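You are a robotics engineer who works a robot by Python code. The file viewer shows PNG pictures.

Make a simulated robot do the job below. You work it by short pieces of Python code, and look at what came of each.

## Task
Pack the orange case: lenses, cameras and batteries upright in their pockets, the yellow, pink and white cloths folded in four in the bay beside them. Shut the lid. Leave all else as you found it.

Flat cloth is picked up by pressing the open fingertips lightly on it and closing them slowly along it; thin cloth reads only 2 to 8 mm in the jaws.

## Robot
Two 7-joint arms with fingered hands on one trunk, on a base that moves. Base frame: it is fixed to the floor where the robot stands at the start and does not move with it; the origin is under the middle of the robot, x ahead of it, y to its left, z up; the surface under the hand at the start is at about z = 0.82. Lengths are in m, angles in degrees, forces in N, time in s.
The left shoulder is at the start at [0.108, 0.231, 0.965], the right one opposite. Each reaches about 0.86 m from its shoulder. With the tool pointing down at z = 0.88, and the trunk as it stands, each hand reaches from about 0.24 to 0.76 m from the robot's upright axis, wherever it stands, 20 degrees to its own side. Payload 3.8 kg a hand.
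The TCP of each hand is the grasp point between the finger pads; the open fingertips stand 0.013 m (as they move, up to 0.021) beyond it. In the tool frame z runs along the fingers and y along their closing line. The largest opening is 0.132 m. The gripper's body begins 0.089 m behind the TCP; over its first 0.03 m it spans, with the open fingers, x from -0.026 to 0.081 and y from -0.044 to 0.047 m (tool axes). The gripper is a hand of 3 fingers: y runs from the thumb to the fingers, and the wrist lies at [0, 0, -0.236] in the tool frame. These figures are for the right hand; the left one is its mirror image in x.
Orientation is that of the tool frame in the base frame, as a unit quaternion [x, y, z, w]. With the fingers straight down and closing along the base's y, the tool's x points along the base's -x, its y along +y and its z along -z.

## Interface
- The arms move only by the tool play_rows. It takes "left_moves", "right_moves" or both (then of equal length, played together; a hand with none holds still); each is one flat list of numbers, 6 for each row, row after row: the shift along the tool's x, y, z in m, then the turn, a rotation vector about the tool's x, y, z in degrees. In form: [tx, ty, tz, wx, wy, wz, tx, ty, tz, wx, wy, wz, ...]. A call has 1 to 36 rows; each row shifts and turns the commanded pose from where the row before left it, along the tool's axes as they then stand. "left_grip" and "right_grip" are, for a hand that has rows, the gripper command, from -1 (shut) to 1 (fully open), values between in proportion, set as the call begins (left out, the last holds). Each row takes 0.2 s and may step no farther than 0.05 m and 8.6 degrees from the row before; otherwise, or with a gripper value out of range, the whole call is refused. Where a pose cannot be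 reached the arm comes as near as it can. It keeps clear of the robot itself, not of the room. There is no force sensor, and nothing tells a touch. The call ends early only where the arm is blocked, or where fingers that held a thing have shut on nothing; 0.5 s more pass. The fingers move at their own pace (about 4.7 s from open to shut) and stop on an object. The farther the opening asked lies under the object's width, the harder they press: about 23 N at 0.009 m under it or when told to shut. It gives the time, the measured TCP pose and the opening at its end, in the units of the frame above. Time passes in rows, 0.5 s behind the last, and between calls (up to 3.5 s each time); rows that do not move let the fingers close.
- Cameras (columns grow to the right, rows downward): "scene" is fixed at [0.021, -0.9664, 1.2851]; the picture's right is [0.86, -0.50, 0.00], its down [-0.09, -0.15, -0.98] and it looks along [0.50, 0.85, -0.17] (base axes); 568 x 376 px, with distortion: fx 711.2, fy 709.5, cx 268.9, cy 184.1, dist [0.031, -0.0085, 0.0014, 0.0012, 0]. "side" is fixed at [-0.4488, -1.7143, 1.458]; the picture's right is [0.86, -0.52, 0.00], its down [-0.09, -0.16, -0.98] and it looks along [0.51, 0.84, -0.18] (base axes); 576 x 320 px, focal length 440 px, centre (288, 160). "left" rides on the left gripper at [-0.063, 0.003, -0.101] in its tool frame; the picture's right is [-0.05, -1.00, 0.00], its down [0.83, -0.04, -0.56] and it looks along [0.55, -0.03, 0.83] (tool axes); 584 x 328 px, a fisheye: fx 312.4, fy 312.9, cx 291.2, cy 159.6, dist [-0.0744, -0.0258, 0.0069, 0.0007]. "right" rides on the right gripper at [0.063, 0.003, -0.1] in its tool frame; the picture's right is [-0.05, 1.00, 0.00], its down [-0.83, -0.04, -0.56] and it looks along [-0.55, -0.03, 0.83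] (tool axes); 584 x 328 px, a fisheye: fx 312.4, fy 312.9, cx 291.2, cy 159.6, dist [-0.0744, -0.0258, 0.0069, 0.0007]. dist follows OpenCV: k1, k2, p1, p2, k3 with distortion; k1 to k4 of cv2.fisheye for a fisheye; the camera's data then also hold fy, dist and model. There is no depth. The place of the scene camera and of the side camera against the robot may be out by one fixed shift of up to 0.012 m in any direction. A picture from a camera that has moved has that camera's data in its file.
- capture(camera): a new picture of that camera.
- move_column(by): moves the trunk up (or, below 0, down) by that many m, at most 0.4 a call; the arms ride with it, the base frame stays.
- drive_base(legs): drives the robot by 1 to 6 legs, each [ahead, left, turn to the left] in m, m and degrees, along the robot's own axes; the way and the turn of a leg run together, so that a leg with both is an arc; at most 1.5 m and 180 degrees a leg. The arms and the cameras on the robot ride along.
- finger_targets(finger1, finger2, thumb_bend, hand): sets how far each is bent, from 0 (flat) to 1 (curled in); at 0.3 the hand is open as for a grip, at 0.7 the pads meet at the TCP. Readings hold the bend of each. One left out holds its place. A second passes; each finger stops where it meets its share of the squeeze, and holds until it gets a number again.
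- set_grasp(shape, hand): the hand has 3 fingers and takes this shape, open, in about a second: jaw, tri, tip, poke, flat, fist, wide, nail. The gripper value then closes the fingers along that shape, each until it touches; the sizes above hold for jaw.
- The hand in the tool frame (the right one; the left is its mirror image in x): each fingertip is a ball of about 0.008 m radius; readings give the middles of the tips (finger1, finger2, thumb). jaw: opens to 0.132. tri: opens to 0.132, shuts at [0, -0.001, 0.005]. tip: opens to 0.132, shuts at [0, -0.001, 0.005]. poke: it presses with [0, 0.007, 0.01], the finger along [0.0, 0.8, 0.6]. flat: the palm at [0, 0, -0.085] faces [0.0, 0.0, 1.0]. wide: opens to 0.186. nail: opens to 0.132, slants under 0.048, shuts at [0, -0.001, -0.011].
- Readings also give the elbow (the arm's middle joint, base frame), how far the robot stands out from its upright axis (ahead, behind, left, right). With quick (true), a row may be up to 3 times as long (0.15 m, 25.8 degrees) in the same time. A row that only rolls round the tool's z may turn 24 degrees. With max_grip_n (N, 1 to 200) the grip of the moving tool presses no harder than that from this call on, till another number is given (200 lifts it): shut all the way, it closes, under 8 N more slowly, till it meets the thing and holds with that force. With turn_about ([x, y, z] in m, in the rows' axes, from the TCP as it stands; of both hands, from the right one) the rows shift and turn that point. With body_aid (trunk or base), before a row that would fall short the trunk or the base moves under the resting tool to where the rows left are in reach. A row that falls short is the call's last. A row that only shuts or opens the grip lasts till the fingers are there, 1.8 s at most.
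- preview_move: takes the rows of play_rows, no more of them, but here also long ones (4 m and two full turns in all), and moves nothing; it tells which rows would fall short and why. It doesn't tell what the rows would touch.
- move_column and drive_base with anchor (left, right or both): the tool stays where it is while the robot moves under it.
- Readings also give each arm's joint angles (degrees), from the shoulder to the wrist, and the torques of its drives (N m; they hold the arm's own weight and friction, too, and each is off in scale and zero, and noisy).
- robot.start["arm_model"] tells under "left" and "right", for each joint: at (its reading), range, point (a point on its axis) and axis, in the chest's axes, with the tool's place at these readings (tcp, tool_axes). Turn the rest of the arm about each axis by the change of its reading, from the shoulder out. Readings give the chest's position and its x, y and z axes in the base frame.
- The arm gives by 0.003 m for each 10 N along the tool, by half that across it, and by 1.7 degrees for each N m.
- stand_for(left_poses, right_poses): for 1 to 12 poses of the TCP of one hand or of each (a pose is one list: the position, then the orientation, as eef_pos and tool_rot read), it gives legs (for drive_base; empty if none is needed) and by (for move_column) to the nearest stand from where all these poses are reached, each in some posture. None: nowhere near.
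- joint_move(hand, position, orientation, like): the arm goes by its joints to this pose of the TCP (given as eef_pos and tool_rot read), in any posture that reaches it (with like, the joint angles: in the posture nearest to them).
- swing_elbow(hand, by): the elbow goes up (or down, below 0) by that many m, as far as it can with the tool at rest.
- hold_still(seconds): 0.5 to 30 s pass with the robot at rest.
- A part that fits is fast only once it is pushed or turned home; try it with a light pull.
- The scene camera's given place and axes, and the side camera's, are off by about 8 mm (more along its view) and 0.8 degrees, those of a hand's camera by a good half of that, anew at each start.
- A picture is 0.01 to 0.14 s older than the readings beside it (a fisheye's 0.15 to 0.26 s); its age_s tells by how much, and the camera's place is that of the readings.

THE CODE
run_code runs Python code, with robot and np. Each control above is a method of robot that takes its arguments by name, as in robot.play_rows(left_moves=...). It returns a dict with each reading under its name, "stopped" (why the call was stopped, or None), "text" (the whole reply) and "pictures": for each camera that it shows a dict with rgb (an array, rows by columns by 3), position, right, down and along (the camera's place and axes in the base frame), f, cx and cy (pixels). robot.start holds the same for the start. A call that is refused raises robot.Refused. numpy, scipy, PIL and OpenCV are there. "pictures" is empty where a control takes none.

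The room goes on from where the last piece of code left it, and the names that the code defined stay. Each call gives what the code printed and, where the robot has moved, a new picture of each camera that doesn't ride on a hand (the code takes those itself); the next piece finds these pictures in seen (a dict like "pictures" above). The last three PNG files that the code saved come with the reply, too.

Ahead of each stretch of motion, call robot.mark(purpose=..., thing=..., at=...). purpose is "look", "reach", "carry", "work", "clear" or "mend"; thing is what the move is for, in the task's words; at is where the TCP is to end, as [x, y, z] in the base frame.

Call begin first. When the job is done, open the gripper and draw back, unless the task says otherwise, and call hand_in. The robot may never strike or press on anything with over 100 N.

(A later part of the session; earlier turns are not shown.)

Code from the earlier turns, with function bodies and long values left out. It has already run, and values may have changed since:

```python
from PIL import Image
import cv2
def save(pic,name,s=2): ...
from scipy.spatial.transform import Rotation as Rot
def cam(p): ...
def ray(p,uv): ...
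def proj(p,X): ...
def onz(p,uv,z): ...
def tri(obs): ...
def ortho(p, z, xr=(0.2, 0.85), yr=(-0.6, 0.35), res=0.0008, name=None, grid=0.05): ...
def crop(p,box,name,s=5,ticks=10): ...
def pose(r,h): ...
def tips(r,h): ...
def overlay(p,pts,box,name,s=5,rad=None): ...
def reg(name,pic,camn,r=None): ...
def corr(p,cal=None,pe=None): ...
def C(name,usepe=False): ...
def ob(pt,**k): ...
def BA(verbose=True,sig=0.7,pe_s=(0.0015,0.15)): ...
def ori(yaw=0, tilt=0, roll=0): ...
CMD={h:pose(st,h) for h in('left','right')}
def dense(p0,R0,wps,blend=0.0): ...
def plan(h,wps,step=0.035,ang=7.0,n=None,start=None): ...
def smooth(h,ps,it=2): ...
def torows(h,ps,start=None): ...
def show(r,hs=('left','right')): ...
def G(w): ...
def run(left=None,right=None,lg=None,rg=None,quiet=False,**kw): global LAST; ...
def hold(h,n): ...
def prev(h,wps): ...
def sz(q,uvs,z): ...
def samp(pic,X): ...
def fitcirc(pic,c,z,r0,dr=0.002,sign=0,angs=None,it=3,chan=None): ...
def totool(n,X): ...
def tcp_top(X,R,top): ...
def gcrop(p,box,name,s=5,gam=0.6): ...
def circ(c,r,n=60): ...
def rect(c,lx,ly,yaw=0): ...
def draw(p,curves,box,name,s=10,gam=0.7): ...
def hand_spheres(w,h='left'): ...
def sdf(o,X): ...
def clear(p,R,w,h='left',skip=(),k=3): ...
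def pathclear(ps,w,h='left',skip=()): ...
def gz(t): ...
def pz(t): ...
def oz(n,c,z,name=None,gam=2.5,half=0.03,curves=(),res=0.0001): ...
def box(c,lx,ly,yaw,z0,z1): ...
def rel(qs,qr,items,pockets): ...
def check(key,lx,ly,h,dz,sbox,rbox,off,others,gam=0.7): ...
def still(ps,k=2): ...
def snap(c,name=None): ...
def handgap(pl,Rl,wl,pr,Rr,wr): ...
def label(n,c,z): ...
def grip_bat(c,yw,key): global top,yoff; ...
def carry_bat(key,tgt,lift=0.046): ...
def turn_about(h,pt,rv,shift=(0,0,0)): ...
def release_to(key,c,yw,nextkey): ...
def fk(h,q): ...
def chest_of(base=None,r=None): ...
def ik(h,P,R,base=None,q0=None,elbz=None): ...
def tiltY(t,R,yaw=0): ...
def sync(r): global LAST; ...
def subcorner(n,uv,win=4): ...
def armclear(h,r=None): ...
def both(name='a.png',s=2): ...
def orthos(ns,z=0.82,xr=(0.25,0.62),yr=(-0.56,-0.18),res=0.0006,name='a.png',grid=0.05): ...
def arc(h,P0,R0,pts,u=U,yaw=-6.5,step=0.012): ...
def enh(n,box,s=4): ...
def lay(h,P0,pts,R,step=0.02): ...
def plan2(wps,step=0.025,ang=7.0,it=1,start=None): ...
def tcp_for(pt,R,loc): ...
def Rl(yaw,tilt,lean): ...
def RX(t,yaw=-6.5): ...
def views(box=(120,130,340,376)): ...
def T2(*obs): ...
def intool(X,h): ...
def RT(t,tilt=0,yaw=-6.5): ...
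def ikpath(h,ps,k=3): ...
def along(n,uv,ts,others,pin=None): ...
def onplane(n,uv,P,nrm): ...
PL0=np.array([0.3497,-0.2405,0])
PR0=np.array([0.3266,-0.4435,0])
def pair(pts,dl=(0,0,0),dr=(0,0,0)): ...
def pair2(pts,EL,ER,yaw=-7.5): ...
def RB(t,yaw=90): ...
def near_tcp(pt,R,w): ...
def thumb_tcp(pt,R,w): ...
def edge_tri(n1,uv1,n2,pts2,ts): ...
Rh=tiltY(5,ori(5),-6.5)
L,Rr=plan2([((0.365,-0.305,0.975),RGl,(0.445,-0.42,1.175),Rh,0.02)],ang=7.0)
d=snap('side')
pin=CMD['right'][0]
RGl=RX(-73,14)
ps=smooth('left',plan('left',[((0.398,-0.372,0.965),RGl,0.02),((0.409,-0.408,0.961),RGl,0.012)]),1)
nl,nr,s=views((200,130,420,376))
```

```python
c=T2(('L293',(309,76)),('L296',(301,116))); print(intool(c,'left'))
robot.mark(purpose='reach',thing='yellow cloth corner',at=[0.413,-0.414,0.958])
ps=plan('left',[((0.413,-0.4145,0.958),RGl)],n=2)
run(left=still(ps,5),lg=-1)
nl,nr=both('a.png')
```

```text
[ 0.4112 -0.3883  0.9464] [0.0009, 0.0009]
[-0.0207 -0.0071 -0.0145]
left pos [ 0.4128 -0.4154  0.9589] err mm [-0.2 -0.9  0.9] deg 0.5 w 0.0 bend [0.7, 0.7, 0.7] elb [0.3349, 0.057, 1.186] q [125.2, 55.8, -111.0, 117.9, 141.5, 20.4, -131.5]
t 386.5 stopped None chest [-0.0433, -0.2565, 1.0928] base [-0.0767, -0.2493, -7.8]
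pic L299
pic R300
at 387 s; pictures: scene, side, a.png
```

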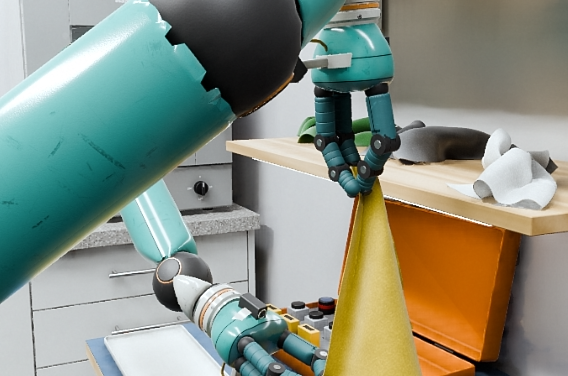

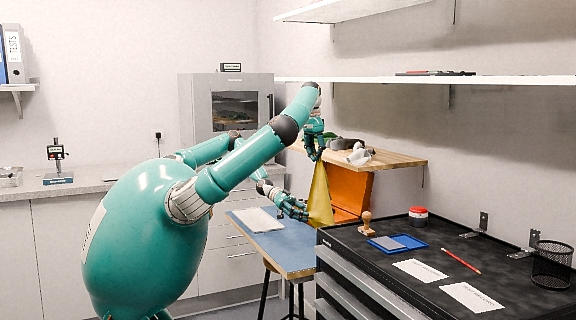

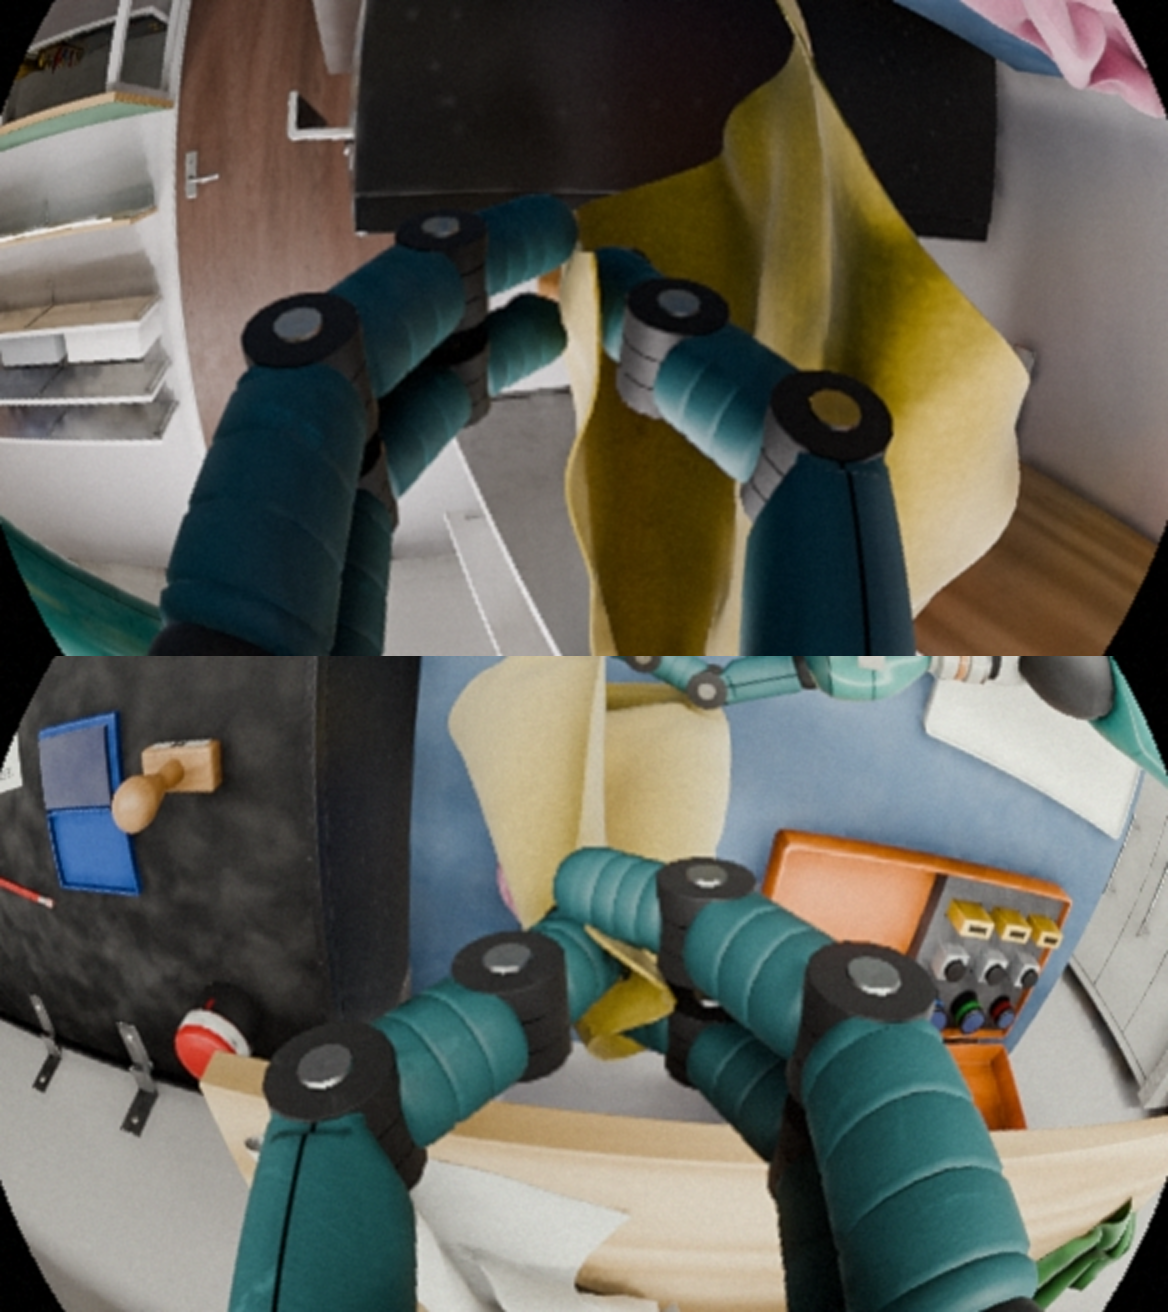

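```python
def RU(t,tilt=0,yaw=-6.5):
    Z=Rot.from_euler('z',yaw,degrees=True); return tiltY(tilt,Z*Rot.from_euler('x',t,degrees=True)*ori(-90),yaw)
UU=np.array([np.cos(np.radians(-6.5)),np.sin(np.radians(-6.5)),0]); VV=np.array([-UU[1],UU[0],0]); S0=UU@np.array([0.305,-0.24,0])
def st(s,t,z): return UU*(s+S0)+VV*t+np.array([0,0,z])
def ts_(p): p=np.array(p); return np.round([UU@p-S0,VV@p,p[2]],4)
print(ts_(PL0),ts_(PR0),S0)
wps=[((0.40,-0.35,1.00),RT(-55,5,5),(0.42,-0.43,1.165),tiltY(5,Rot.from_euler('x',10,degrees=True)*ori(-35),-6.5),0.02),
     ((0.365,-0.28,1.06),RT(-30,4,-3),(0.37,-0.43,1.14),tiltY(3,Rot.from_euler('x',30,degrees=True)*ori(-70),-6.5),0.02),
     (st(0.03,-0.175,1.11),RT(-8,0),st(0.03,-0.38,1.11),RU(50,0),0.02)]
L,Rr=plan2(wps,ang=7.5)
print(len(L),[round(float(np.linalg.norm(a[0]-b[0])),3) for a,b in zip(L,Rr)])
print(min(handgap(*a,0,*b,0) for a,b in zip(L,Rr)),pathclear(L,0,'left'),pathclear(Rr,0,'right'))
print(ikpath('left',L,4));print(ikpath('right',Rr,4))
q=ikpath('right',Rr,4)[-1][1]
for s_,z,tl in [(-0.03,1.05,0),(0.12,0.935,20),(0.02,0.842,30),(-0.01,0.835,30)]:
    P=st(s_,-0.38,z);Rq=RU(50,tl); o=ik('right',P,Rq,q0=q); q=o[0]; print(o,clear(P,Rq,0,'right'))
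```

```text
[ 0.0445 -0.1994  0.    ] [ 0.0445 -0.4037  0.    ] 0.3302081872856568
17 [0.211, 0.204, 0.197, 0.192, 0.188, 0.183, 0.177, 0.172, 0.168, 0.167, 0.168, 0.17, 0.173, 0.178, 0.185, 0.194, 0.205]
0.11910553697383101 [('table', 96.7), ('shelf', 140.4), ('chest', 144.6), ('tray', 149.2)] [('shelf', 90.4), ('upper', 95.8), ('chest', 182.1), ('stamp', 204.0)]
[(3, [139, 63, -117, 120, 143, 3, -131], 0.0, [0.302, 0.085, 1.246]), (7, [154, 67, -123, 119, 143, -19, -127], 0.0, [0.26, 0.098, 1.3]), (11, [164, 68, -121, 115, 141, -45, -122], 0.0, [0.23, 0.102, 1.33]), (15, [170, 66, -118, 109, 141, -71, -120], 0.0, [0.212, 0.09, 1.353]), (16, [170, 65, -116, 107, 141, -77, -119], 0.0, [0.211, 0.087, 1.354])]
[(3, [149, 56, -90, 74, 124, -99, -24], 0.0, [0.192, -0.629, 1.303]), (7, [148, 65, -92, 83, 132, -91, 0], 0.0, [0.167, -0.671, 1.295]), (11, [147, 77, -94, 96, 141, -79, 21], 0.0, [0.128, -0.723, 1.274]), (15, [143, 91, -97, 113, 150, -62, 36], 0.0, [0.074, -0.769, 1.242]), (16, [142, 94, -97, 117, 152, -57, 39], 0.0, [0.058, -0.779, 1.233])]
(array([ 139.,  103., -100.,  134.,  146.,  -48.,   40.]), 0.0, array([ 0.017, -0.797,  1.211])) [('chest', 154.6), ('table', 213.1), ('stamp', 225.9)]
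(array([115.,  87., -99., 116., 141., -27.,   9.]), 0.0, array([ 0.11 , -0.778,  1.174])) [('chest', 11.2), ('stamp', 93.5), ('table', 100.1)]
(array([ 111.,   90., -120.,  137.,  133.,    5.,   -8.]), 0.0, array([ 0.089, -0.791,  1.158])) [('table', 9.3), ('chest', 79.5), ('stamp', 205.0)]
(array([ 112.,   91., -126.,  141.,  134.,   10.,  -12.]), 0.0, array([ 0.083, -0.794,  1.158])) [('table', 2.3), ('chest', 107.0), ('stamp', 232.5)]
at 387 s; pictures: none, as the robot has not moved
```

```python
robot.mark(purpose='work',thing='yellow cloth',at=st(0.03,-0.175,1.11).round(3).tolist())
wps[-1]=(st(0.03,-0.175,1.11),RT(-8,0),st(0.03,-0.382,1.11),RU(45,0),0.02)
L,Rr=plan2(wps,ang=7.5)
run(left=still(L,4),right=still(Rr,4))
nl,nr,s=views((140,130,380,376)); d=snap('side')
Image.fromarray(enh(d,(240,150,340,260),8)).save('c.png')
```

```text
left pos [ 0.3378 -0.2164  1.1106] err mm [-0.3 -1.7  0.6] deg 0.2 w 0.0 bend [0.73, 0.71, 0.7] elb [0.259, 0.1001, 1.3001] q [150.9, 68.0, -89.5, 107.0, 130.3, -87.6, -107.9]
right pos [ 0.3145 -0.4201  1.1103] err mm [-0.1  0.2  0.3] deg 0.2 w 0.0 bend [0.74, 0.71, 0.7] elb [0.0671, -0.7742, 1.2369] q [142.2, 92.5, -94.0, 116.1, 147.5, -61.4, 44.5]
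t 391.5 stopped None chest [-0.043, -0.2563, 1.0919] base [-0.0768, -0.2493, -7.8]
pic L301
pic R302
pic S303
pic D304
at 393 s; pictures: scene, side, a.png, b.png, c.png
```

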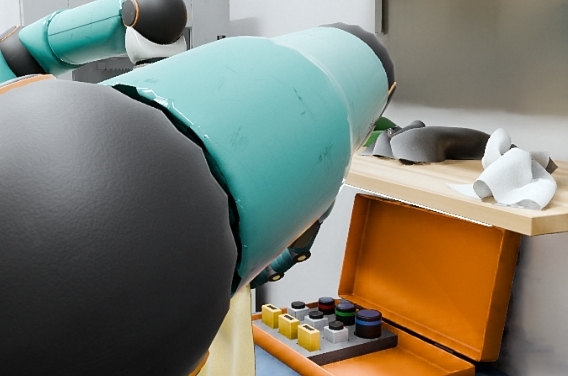

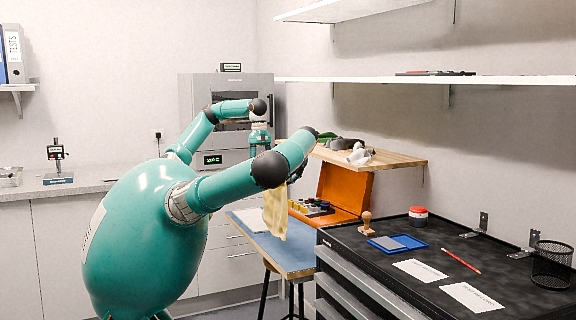

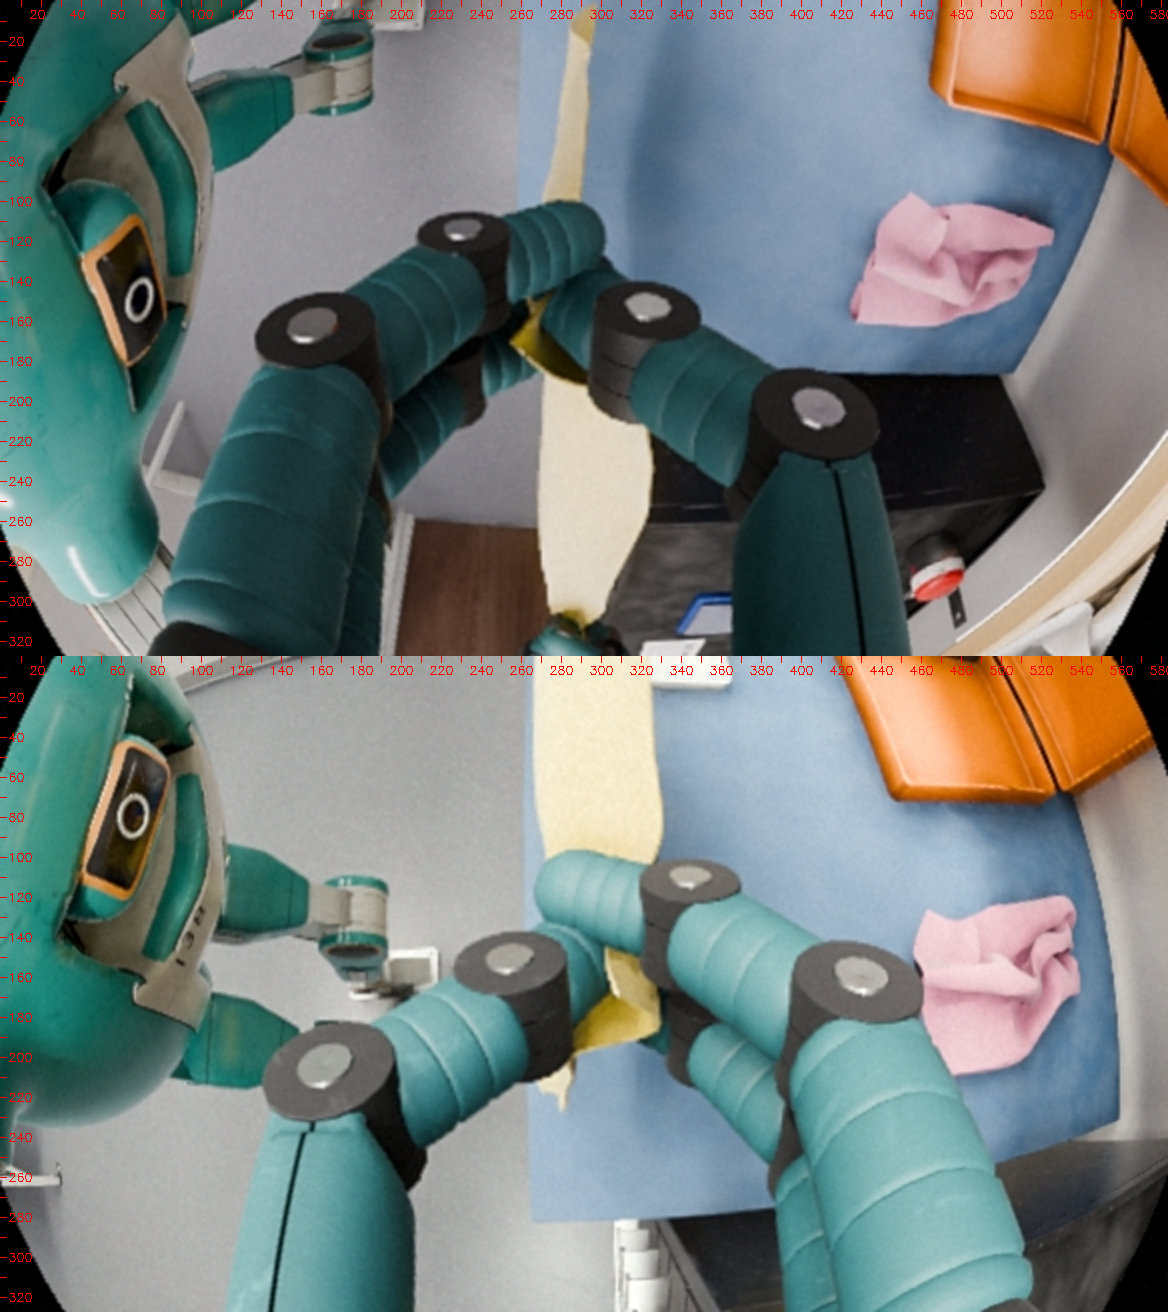

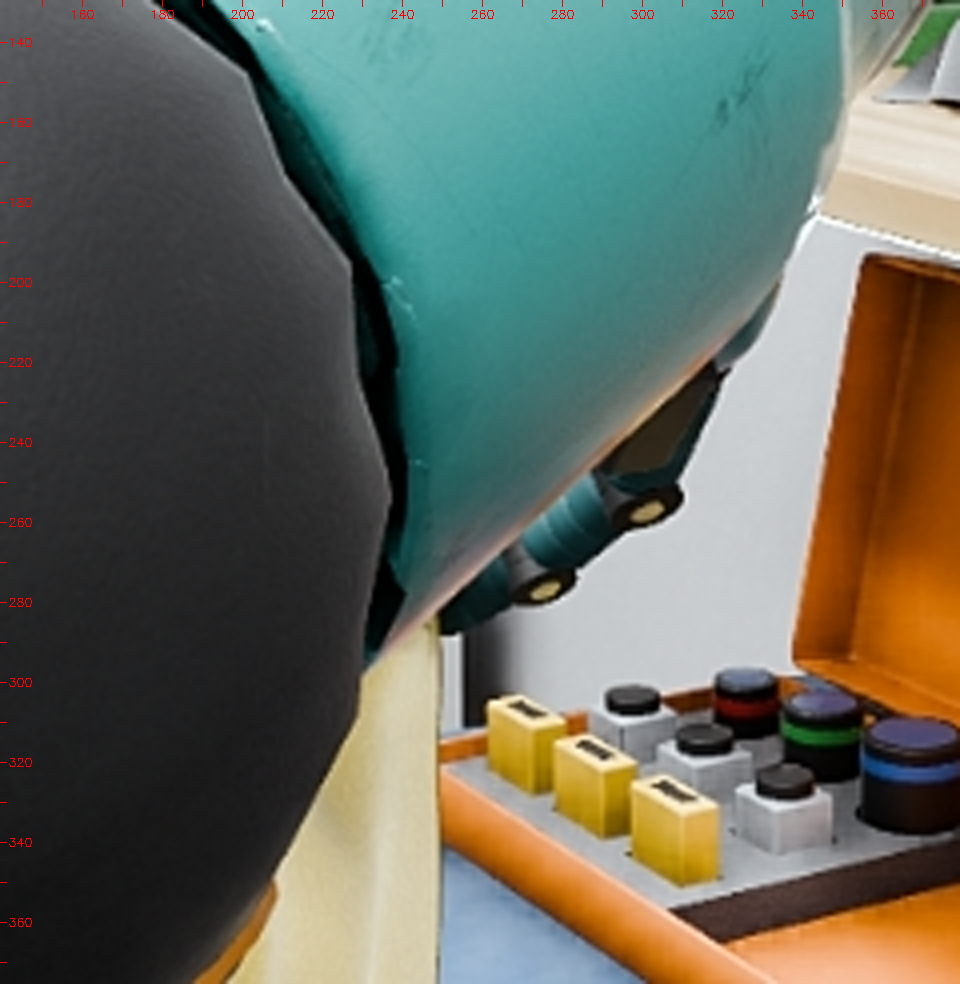

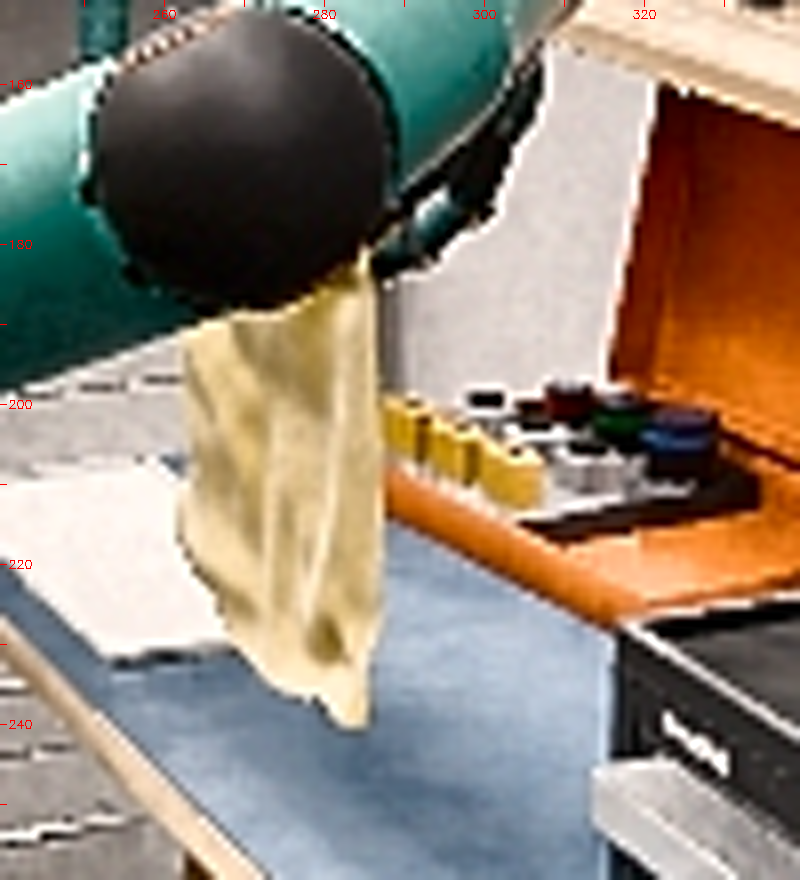

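```python
def pairst(pts,tl=-0.175,tr=-0.384,rr=40,dsr=0,dzr=0.008):
    return [(st(s_,tl,z),RT(-6,t),st(s_+dsr,tr,z+dzr),RU(rr,t)) for s_,z,t in pts]
wps=pairst([(-0.03,1.075,-3),(-0.04,1.005,-3),(0.02,0.98,3),(0.10,0.95,12),(0.185,0.925,20)])
L,Rr=plan2(wps,step=0.022)
print(len(L),pathclear(L,0,'left'),pathclear(Rr,0,'right'))
print(ikpath('left',L,4));print(ikpath('right',Rr,4))
print(robot.preview_move(left_moves=torows('left',L),right_moves=torows('right',Rr))['text'][:300])
```

```text
19 [('table', 90.4), ('wallF', 99.2), ('shelf', 101.4), ('tray', 101.6)] [('chest', 23.6), ('stamp', 74.2), ('table', 98.9), ('shelf', 103.9)]
[(3, [151, 70, -90, 120, 132, -83, -100], 0.0, [0.254, 0.111, 1.297]), (7, [146, 70, -93, 128, 125, -74, -96], 0.0, [0.268, 0.112, 1.279]), (11, [142, 67, -98, 123, 111, -70, -99], 0.0, [0.284, 0.101, 1.263]), (15, [137, 64, -102, 115, 98, -64, -102], 0.0, [0.301, 0.086, 1.246]), (18, [134, 60, -104, 107, 91, -60, -105], 0.0, [0.315, 0.07, 1.23])]
[(3, [144, 97, -95, 128, 144, -61, 53], 0.0, [0.044, -0.783, 1.232]), (7, [138, 98, -99, 134, 137, -52, 50], 0.0, [0.043, -0.789, 1.217]), (11, [132, 92, -102, 126, 131, -44, 42], 0.0, [0.08, -0.779, 1.212]), (15, [126, 84, -102, 115, 128, -37, 32], 0.0, [0.121, -0.764, 1.201]), (18, [120, 78, -100, 104, 128, -34, 23], 0.0, [0.154, -0.749, 1.183])]
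every row is in reach
left fingertips at the last pose, as now bent (base frame): [[0.494, -0.222, 0.92], [0.486, -0.245, 0.92], [0.495, -0.234, 0.924]]
right fingertips at the last pose, as now bent (base frame): [[0.466, -0.429, 0.938], [0.476, -0.447, 0.924], [0.468, -0.438, 0.931]]
at 393 s; pictures: scene, side
```

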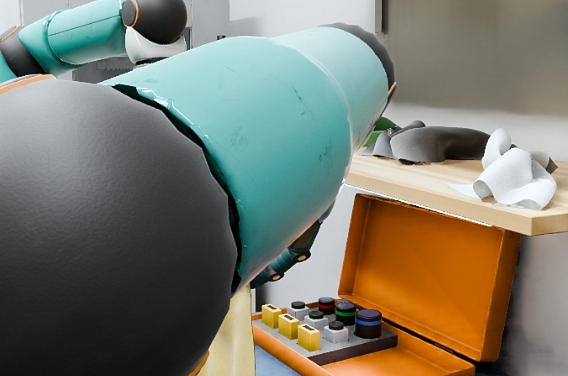

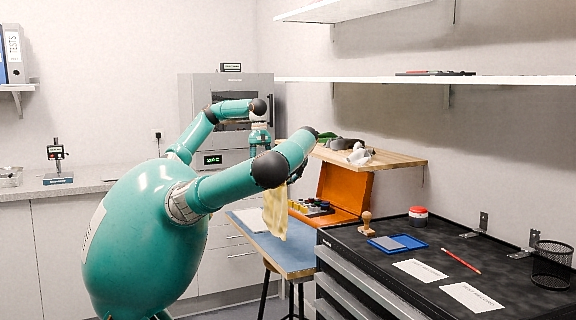

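```python
robot.mark(purpose='work',thing='yellow cloth',at=st(0.185,-0.175,0.925).round(3).tolist())
wps=pairst([(-0.035,1.085,-3),(-0.042,1.005,-3),(0.02,0.98,3),(0.10,0.95,12),(0.185,0.925,20)])
L,Rr=plan2(wps,step=0.021)
run(left=still(L,3),right=still(Rr,3))
print(armclear('right'))
nl,nr=both('a.png'); d=snap('side')
Image.fromarray(enh(d,(240,170,340,270),8)).save('c.png')
orthos([nl,nr],xr=(0.25,0.56),yr=(-0.52,-0.15),res=0.0006,name='b.png')
```

```text
left pos [ 0.4906 -0.2346  0.926 ] err mm [-1.5 -2.4  1. ] deg 0.4 w 0.0 bend [0.73, 0.71, 0.7] elb [0.3179, 0.0741, 1.219] q [130.8, 60.5, -99.2, 106.8, 89.5, -62.4, -104.5]
right pos [ 0.4681 -0.4383  0.934 ] err mm [-0.3  1.6  1. ] deg 0.4 w 0.0 bend [0.74, 0.71, 0.7] elb [0.1551, -0.7479, 1.1848] q [121.0, 77.4, -100.7, 104.1, 129.4, -33.7, 22.5]
t 398.2 stopped None chest [-0.0432, -0.2563, 1.0922] base [-0.0768, -0.2493, -7.8]
{'chest': 0.098, 'stamp': 0.073}
pic L305
pic R306
pic D307
at 398 s; pictures: scene, side, a.png, c.png, b.png
```

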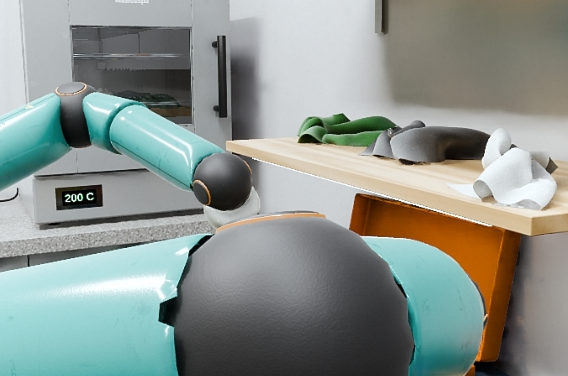

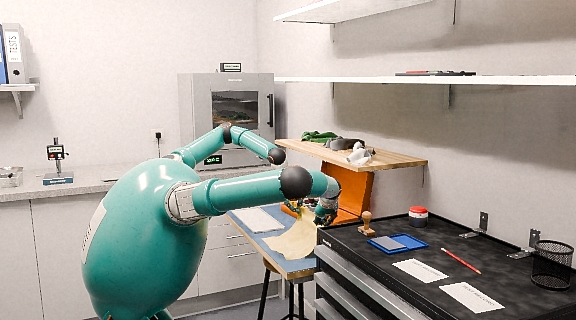

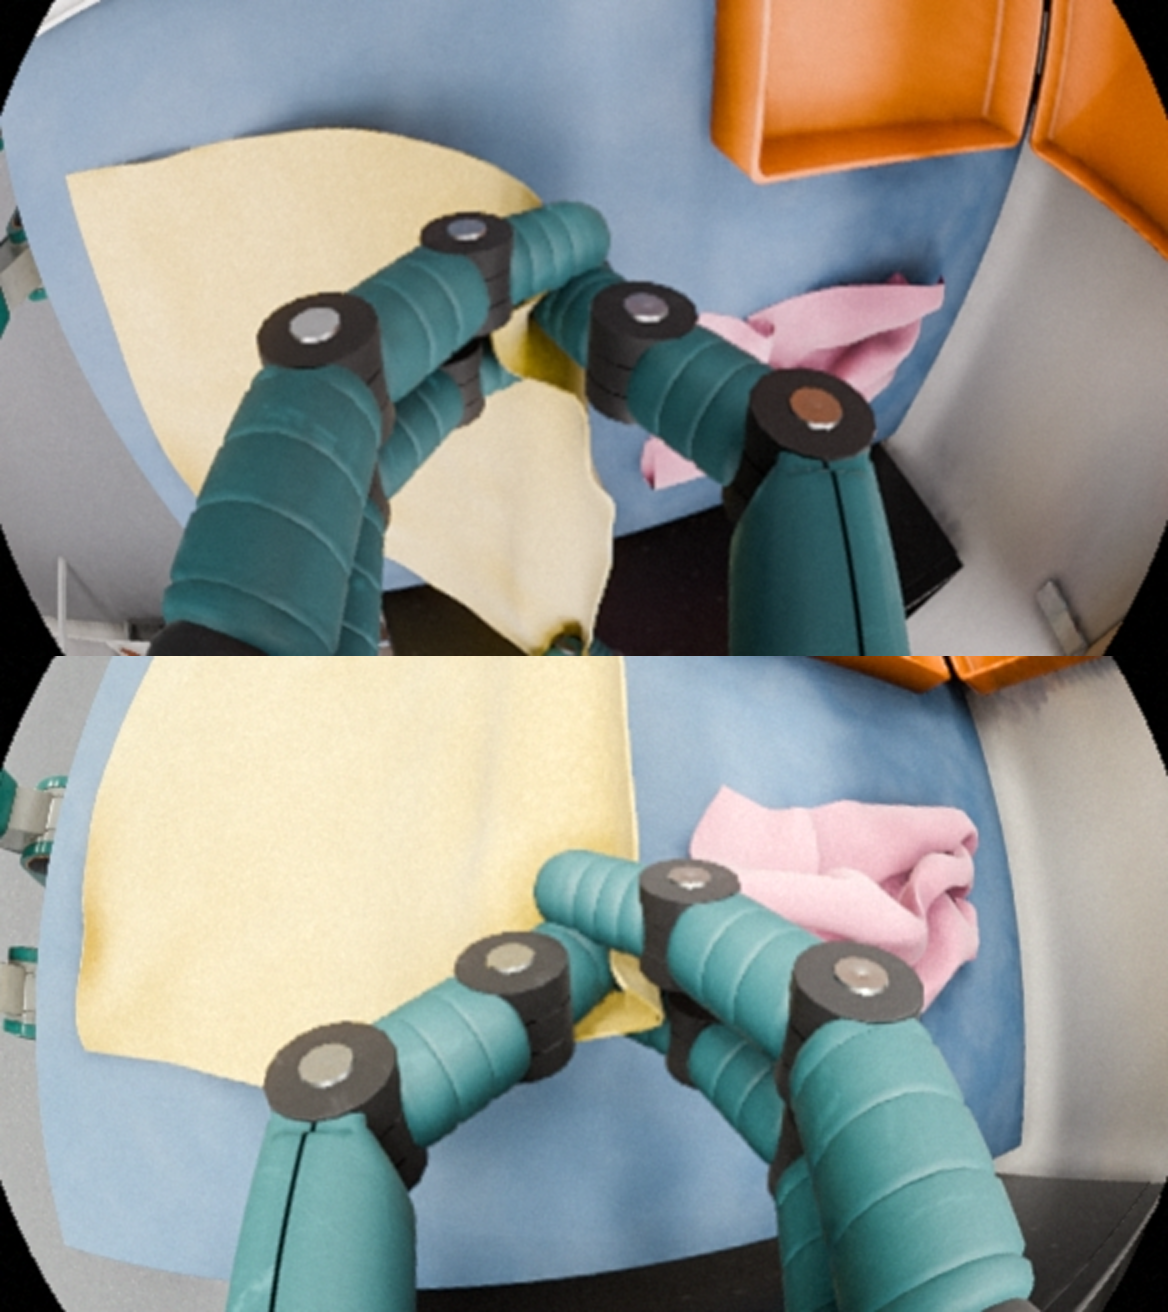

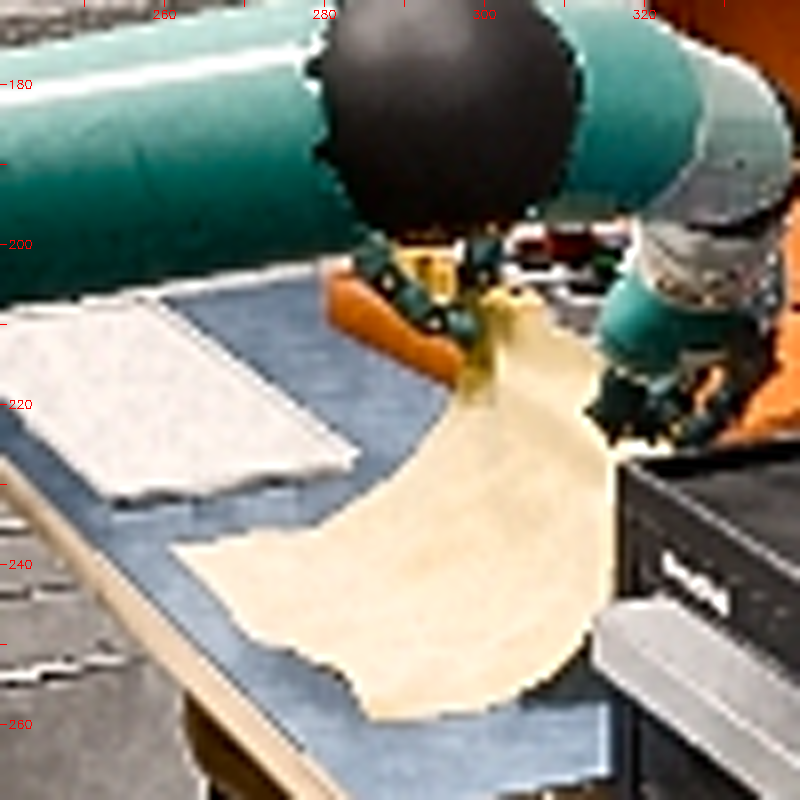

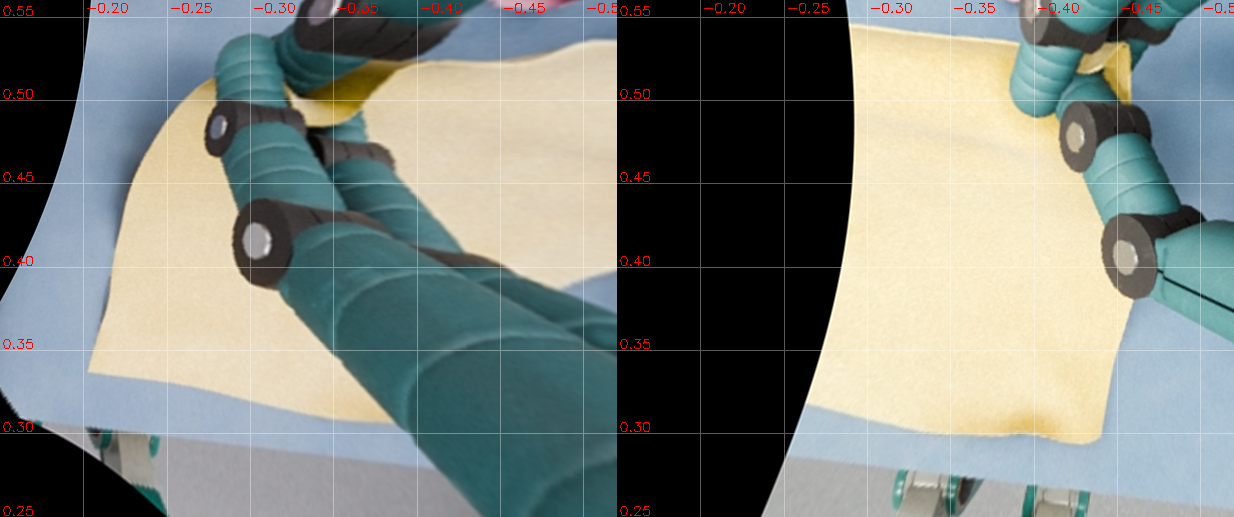

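```python
print(ts_(onz(C(nl),[(33.5,88)],0.82)[0]),ts_(onz(C(nr),[(41,197)],0.82)[0]))
def ret(pts,sl,sr,tl,tr,rr=40,Rr_=None):
    out=[];n=len(pts)
    for i,(ds,z,t) in enumerate(pts):
        k=min(1,(i+1)/3)
        out.append((st(sl+ds,tl,z),RT(-4,t),st(sl+(sr-sl)*k+ds,tr,z+0.002+0.006*(1-k)),(Rr_ or RU)(rr,t)))
    return out
wps=ret([(0.10,0.918,22),(0.065,0.904,24),(0.03,0.878,27),(0.008,0.855,30),(0,0.842,30)],0.061,0.038,-0.177,-0.383,36)
L,Rr=plan2(wps,step=0.018)
print(len(L),pathclear(L,0,'left'),pathclear(Rr,0,'right'),ikpath('right',Rr,20),ikpath('left',L,20))
robot.mark(purpose='work',thing='yellow cloth',at=st(0.061,-0.177,0.842).round(3).tolist())
run(left=still(L,2),right=still(Rr,2))
nl,nr=both('a.png'); d=snap('side')
Image.fromarray(enh(d,(240,190,340,280),8)).save('c.png')
```

```text
[ 0.0288 -0.1637  0.82  ] [ 0.0141 -0.4037  0.82  ]
11 [('table', 7.0), ('tray', 54.6), ('wallF', 106.9), ('wallR', 111.9)] [('table', 11.2), ('chest', 20.8), ('stamp', 90.5), ('shelf', 121.6)] [(10, [82, 88, -76, 141, 49, -32, 82], 0.0, [0.081, -0.801, 1.105])] [(10, [119, 58, -99, 138, 53, -75, -64], 0.0, [0.335, 0.073, 1.161])]
left pos [ 0.3667 -0.2226  0.8436] err mm [-2.  -2.5  1.6] deg 0.4 w 0.0 bend [0.73, 0.7, 0.7] elb [0.3341, 0.0611, 1.1858] q [124.8, 56.7, -105.8, 138.4, 52.9, -71.0, -60.5]
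right pos [ 0.3225 -0.4221  0.8454] err mm [0.  0.1 1.4] deg 0.3 w 0.0 bend [0.74, 0.71, 0.7] elb [0.099, -0.788, 1.153] q [107.9, 88.0, -105.8, 141.3, 35.3, -24.6, 97.9]
t 401.1 stopped None chest [-0.0432, -0.2563, 1.0924] base [-0.0768, -0.2493, -7.8]
pic L308
pic R309
pic D310
at 401 s; pictures: scene, side, a.png, c.png
```

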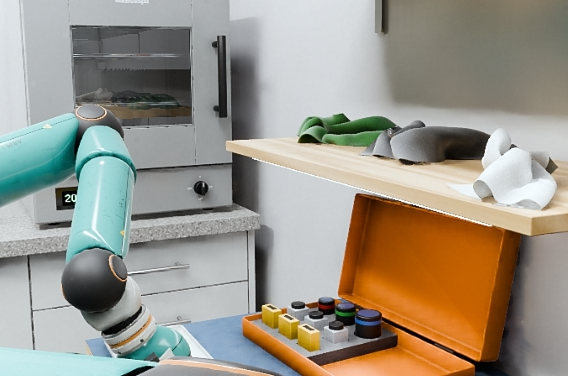

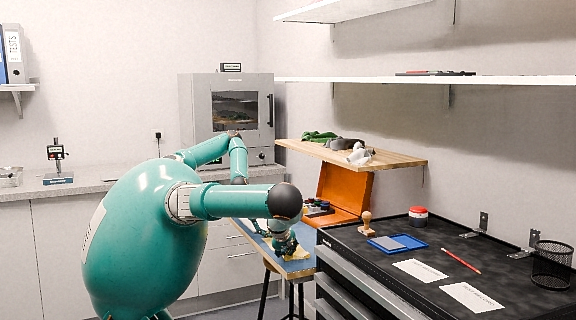

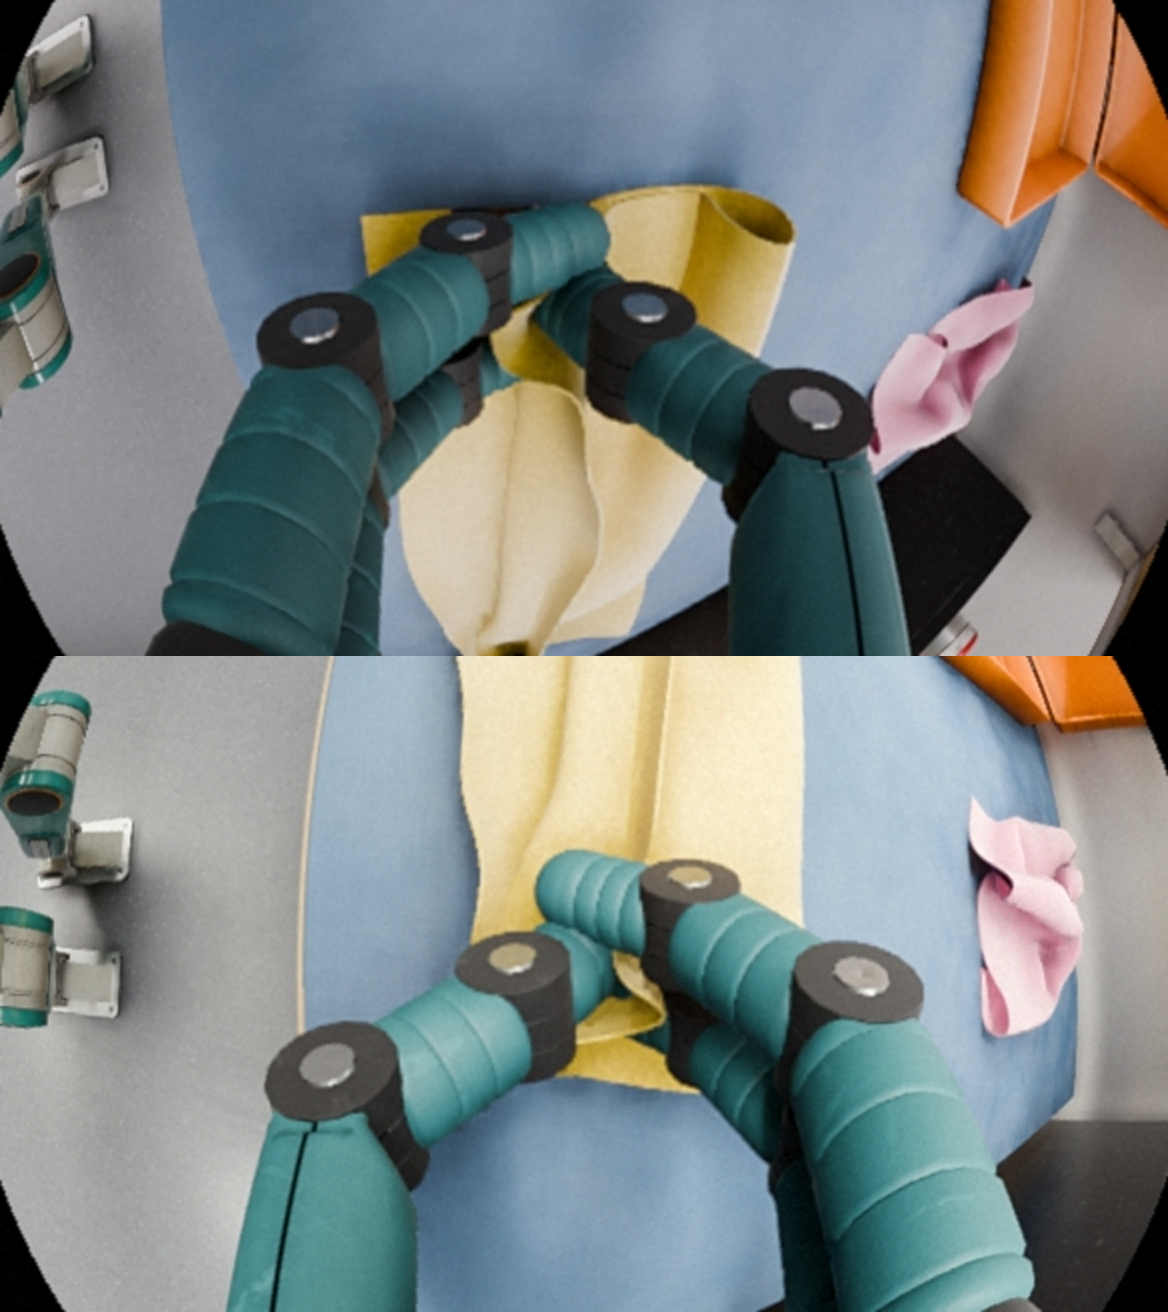

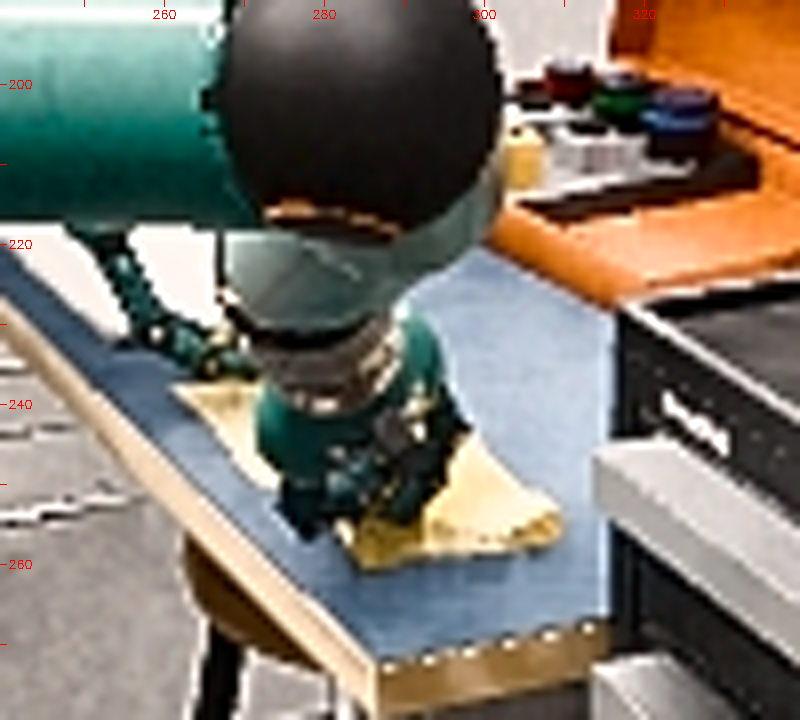

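```python
robot.mark(purpose='clear',thing='yellow cloth',at=st(0.05,-0.19,0.91).round(3).tolist())
wps=[(st(0.06,-0.177,0.846),RT(-4,29),st(0.037,-0.383,0.847),RU(36,28),0.0015),
     (st(0.048,-0.172,0.851),RT(-4,27),st(0.028,-0.388,0.852),RU(35,25),0.006),
     (st(0.04,-0.172,0.875),RT(-4,20),st(0.022,-0.392,0.876),RU(30,17),0.012),
     (st(0.055,-0.19,0.925),RT(-2,10),st(0.04,-0.40,0.935),RU(20,5),0.022)]
L,Rr=plan2(wps,step=0.018,it=0)
print(len(L),pathclear(L,0.024,'left'),pathclear(Rr,0.024,'right'))
run(left=still(L,3),right=still(Rr,3),lg=G(0.024),rg=G(0.024))
nl,nr=both('a.png'); d=snap('side')
Image.fromarray(enh(d,(240,190,340,280),8)).save('c.png')
orthos([nl,nr],z=0.822,xr=(0.25,0.52),yr=(-0.50,-0.15),res=0.0005,name='b.png')
```

```text
11 [('table', 2.4), ('tray', 51.4), ('wallF', 188.0), ('wallR', 193.2)] [('table', 6.4), ('chest', 74.0), ('stamp', 185.5), ('shelf', 198.8)]
left pos [ 0.3608 -0.2343  0.9263] err mm [-0.4 -1.9  1.3] deg 0.0 w 0.0232 bend [0.63, 0.62, 0.63] elb [0.3119, 0.0669, 1.238] q [134.9, 60.0, -96.4, 123.1, 97.7, -70.5, -89.5]
right pos [ 0.3224 -0.4404  0.9349] err mm [-0.1 -1.1 -0.1] deg 0.3 w 0.0248 bend [0.63, 0.63, 0.62] elb [0.1191, -0.7418, 1.2502] q [144.1, 81.1, -115.0, 127.5, 113.2, -49.8, 61.2]
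t 404.0 stopped None chest [-0.0431, -0.2564, 1.092] base [-0.0768, -0.2493, -7.8]
pic L311
pic R312
pic D313
at 404 s; pictures: scene, side, a.png, c.png, b.png
```

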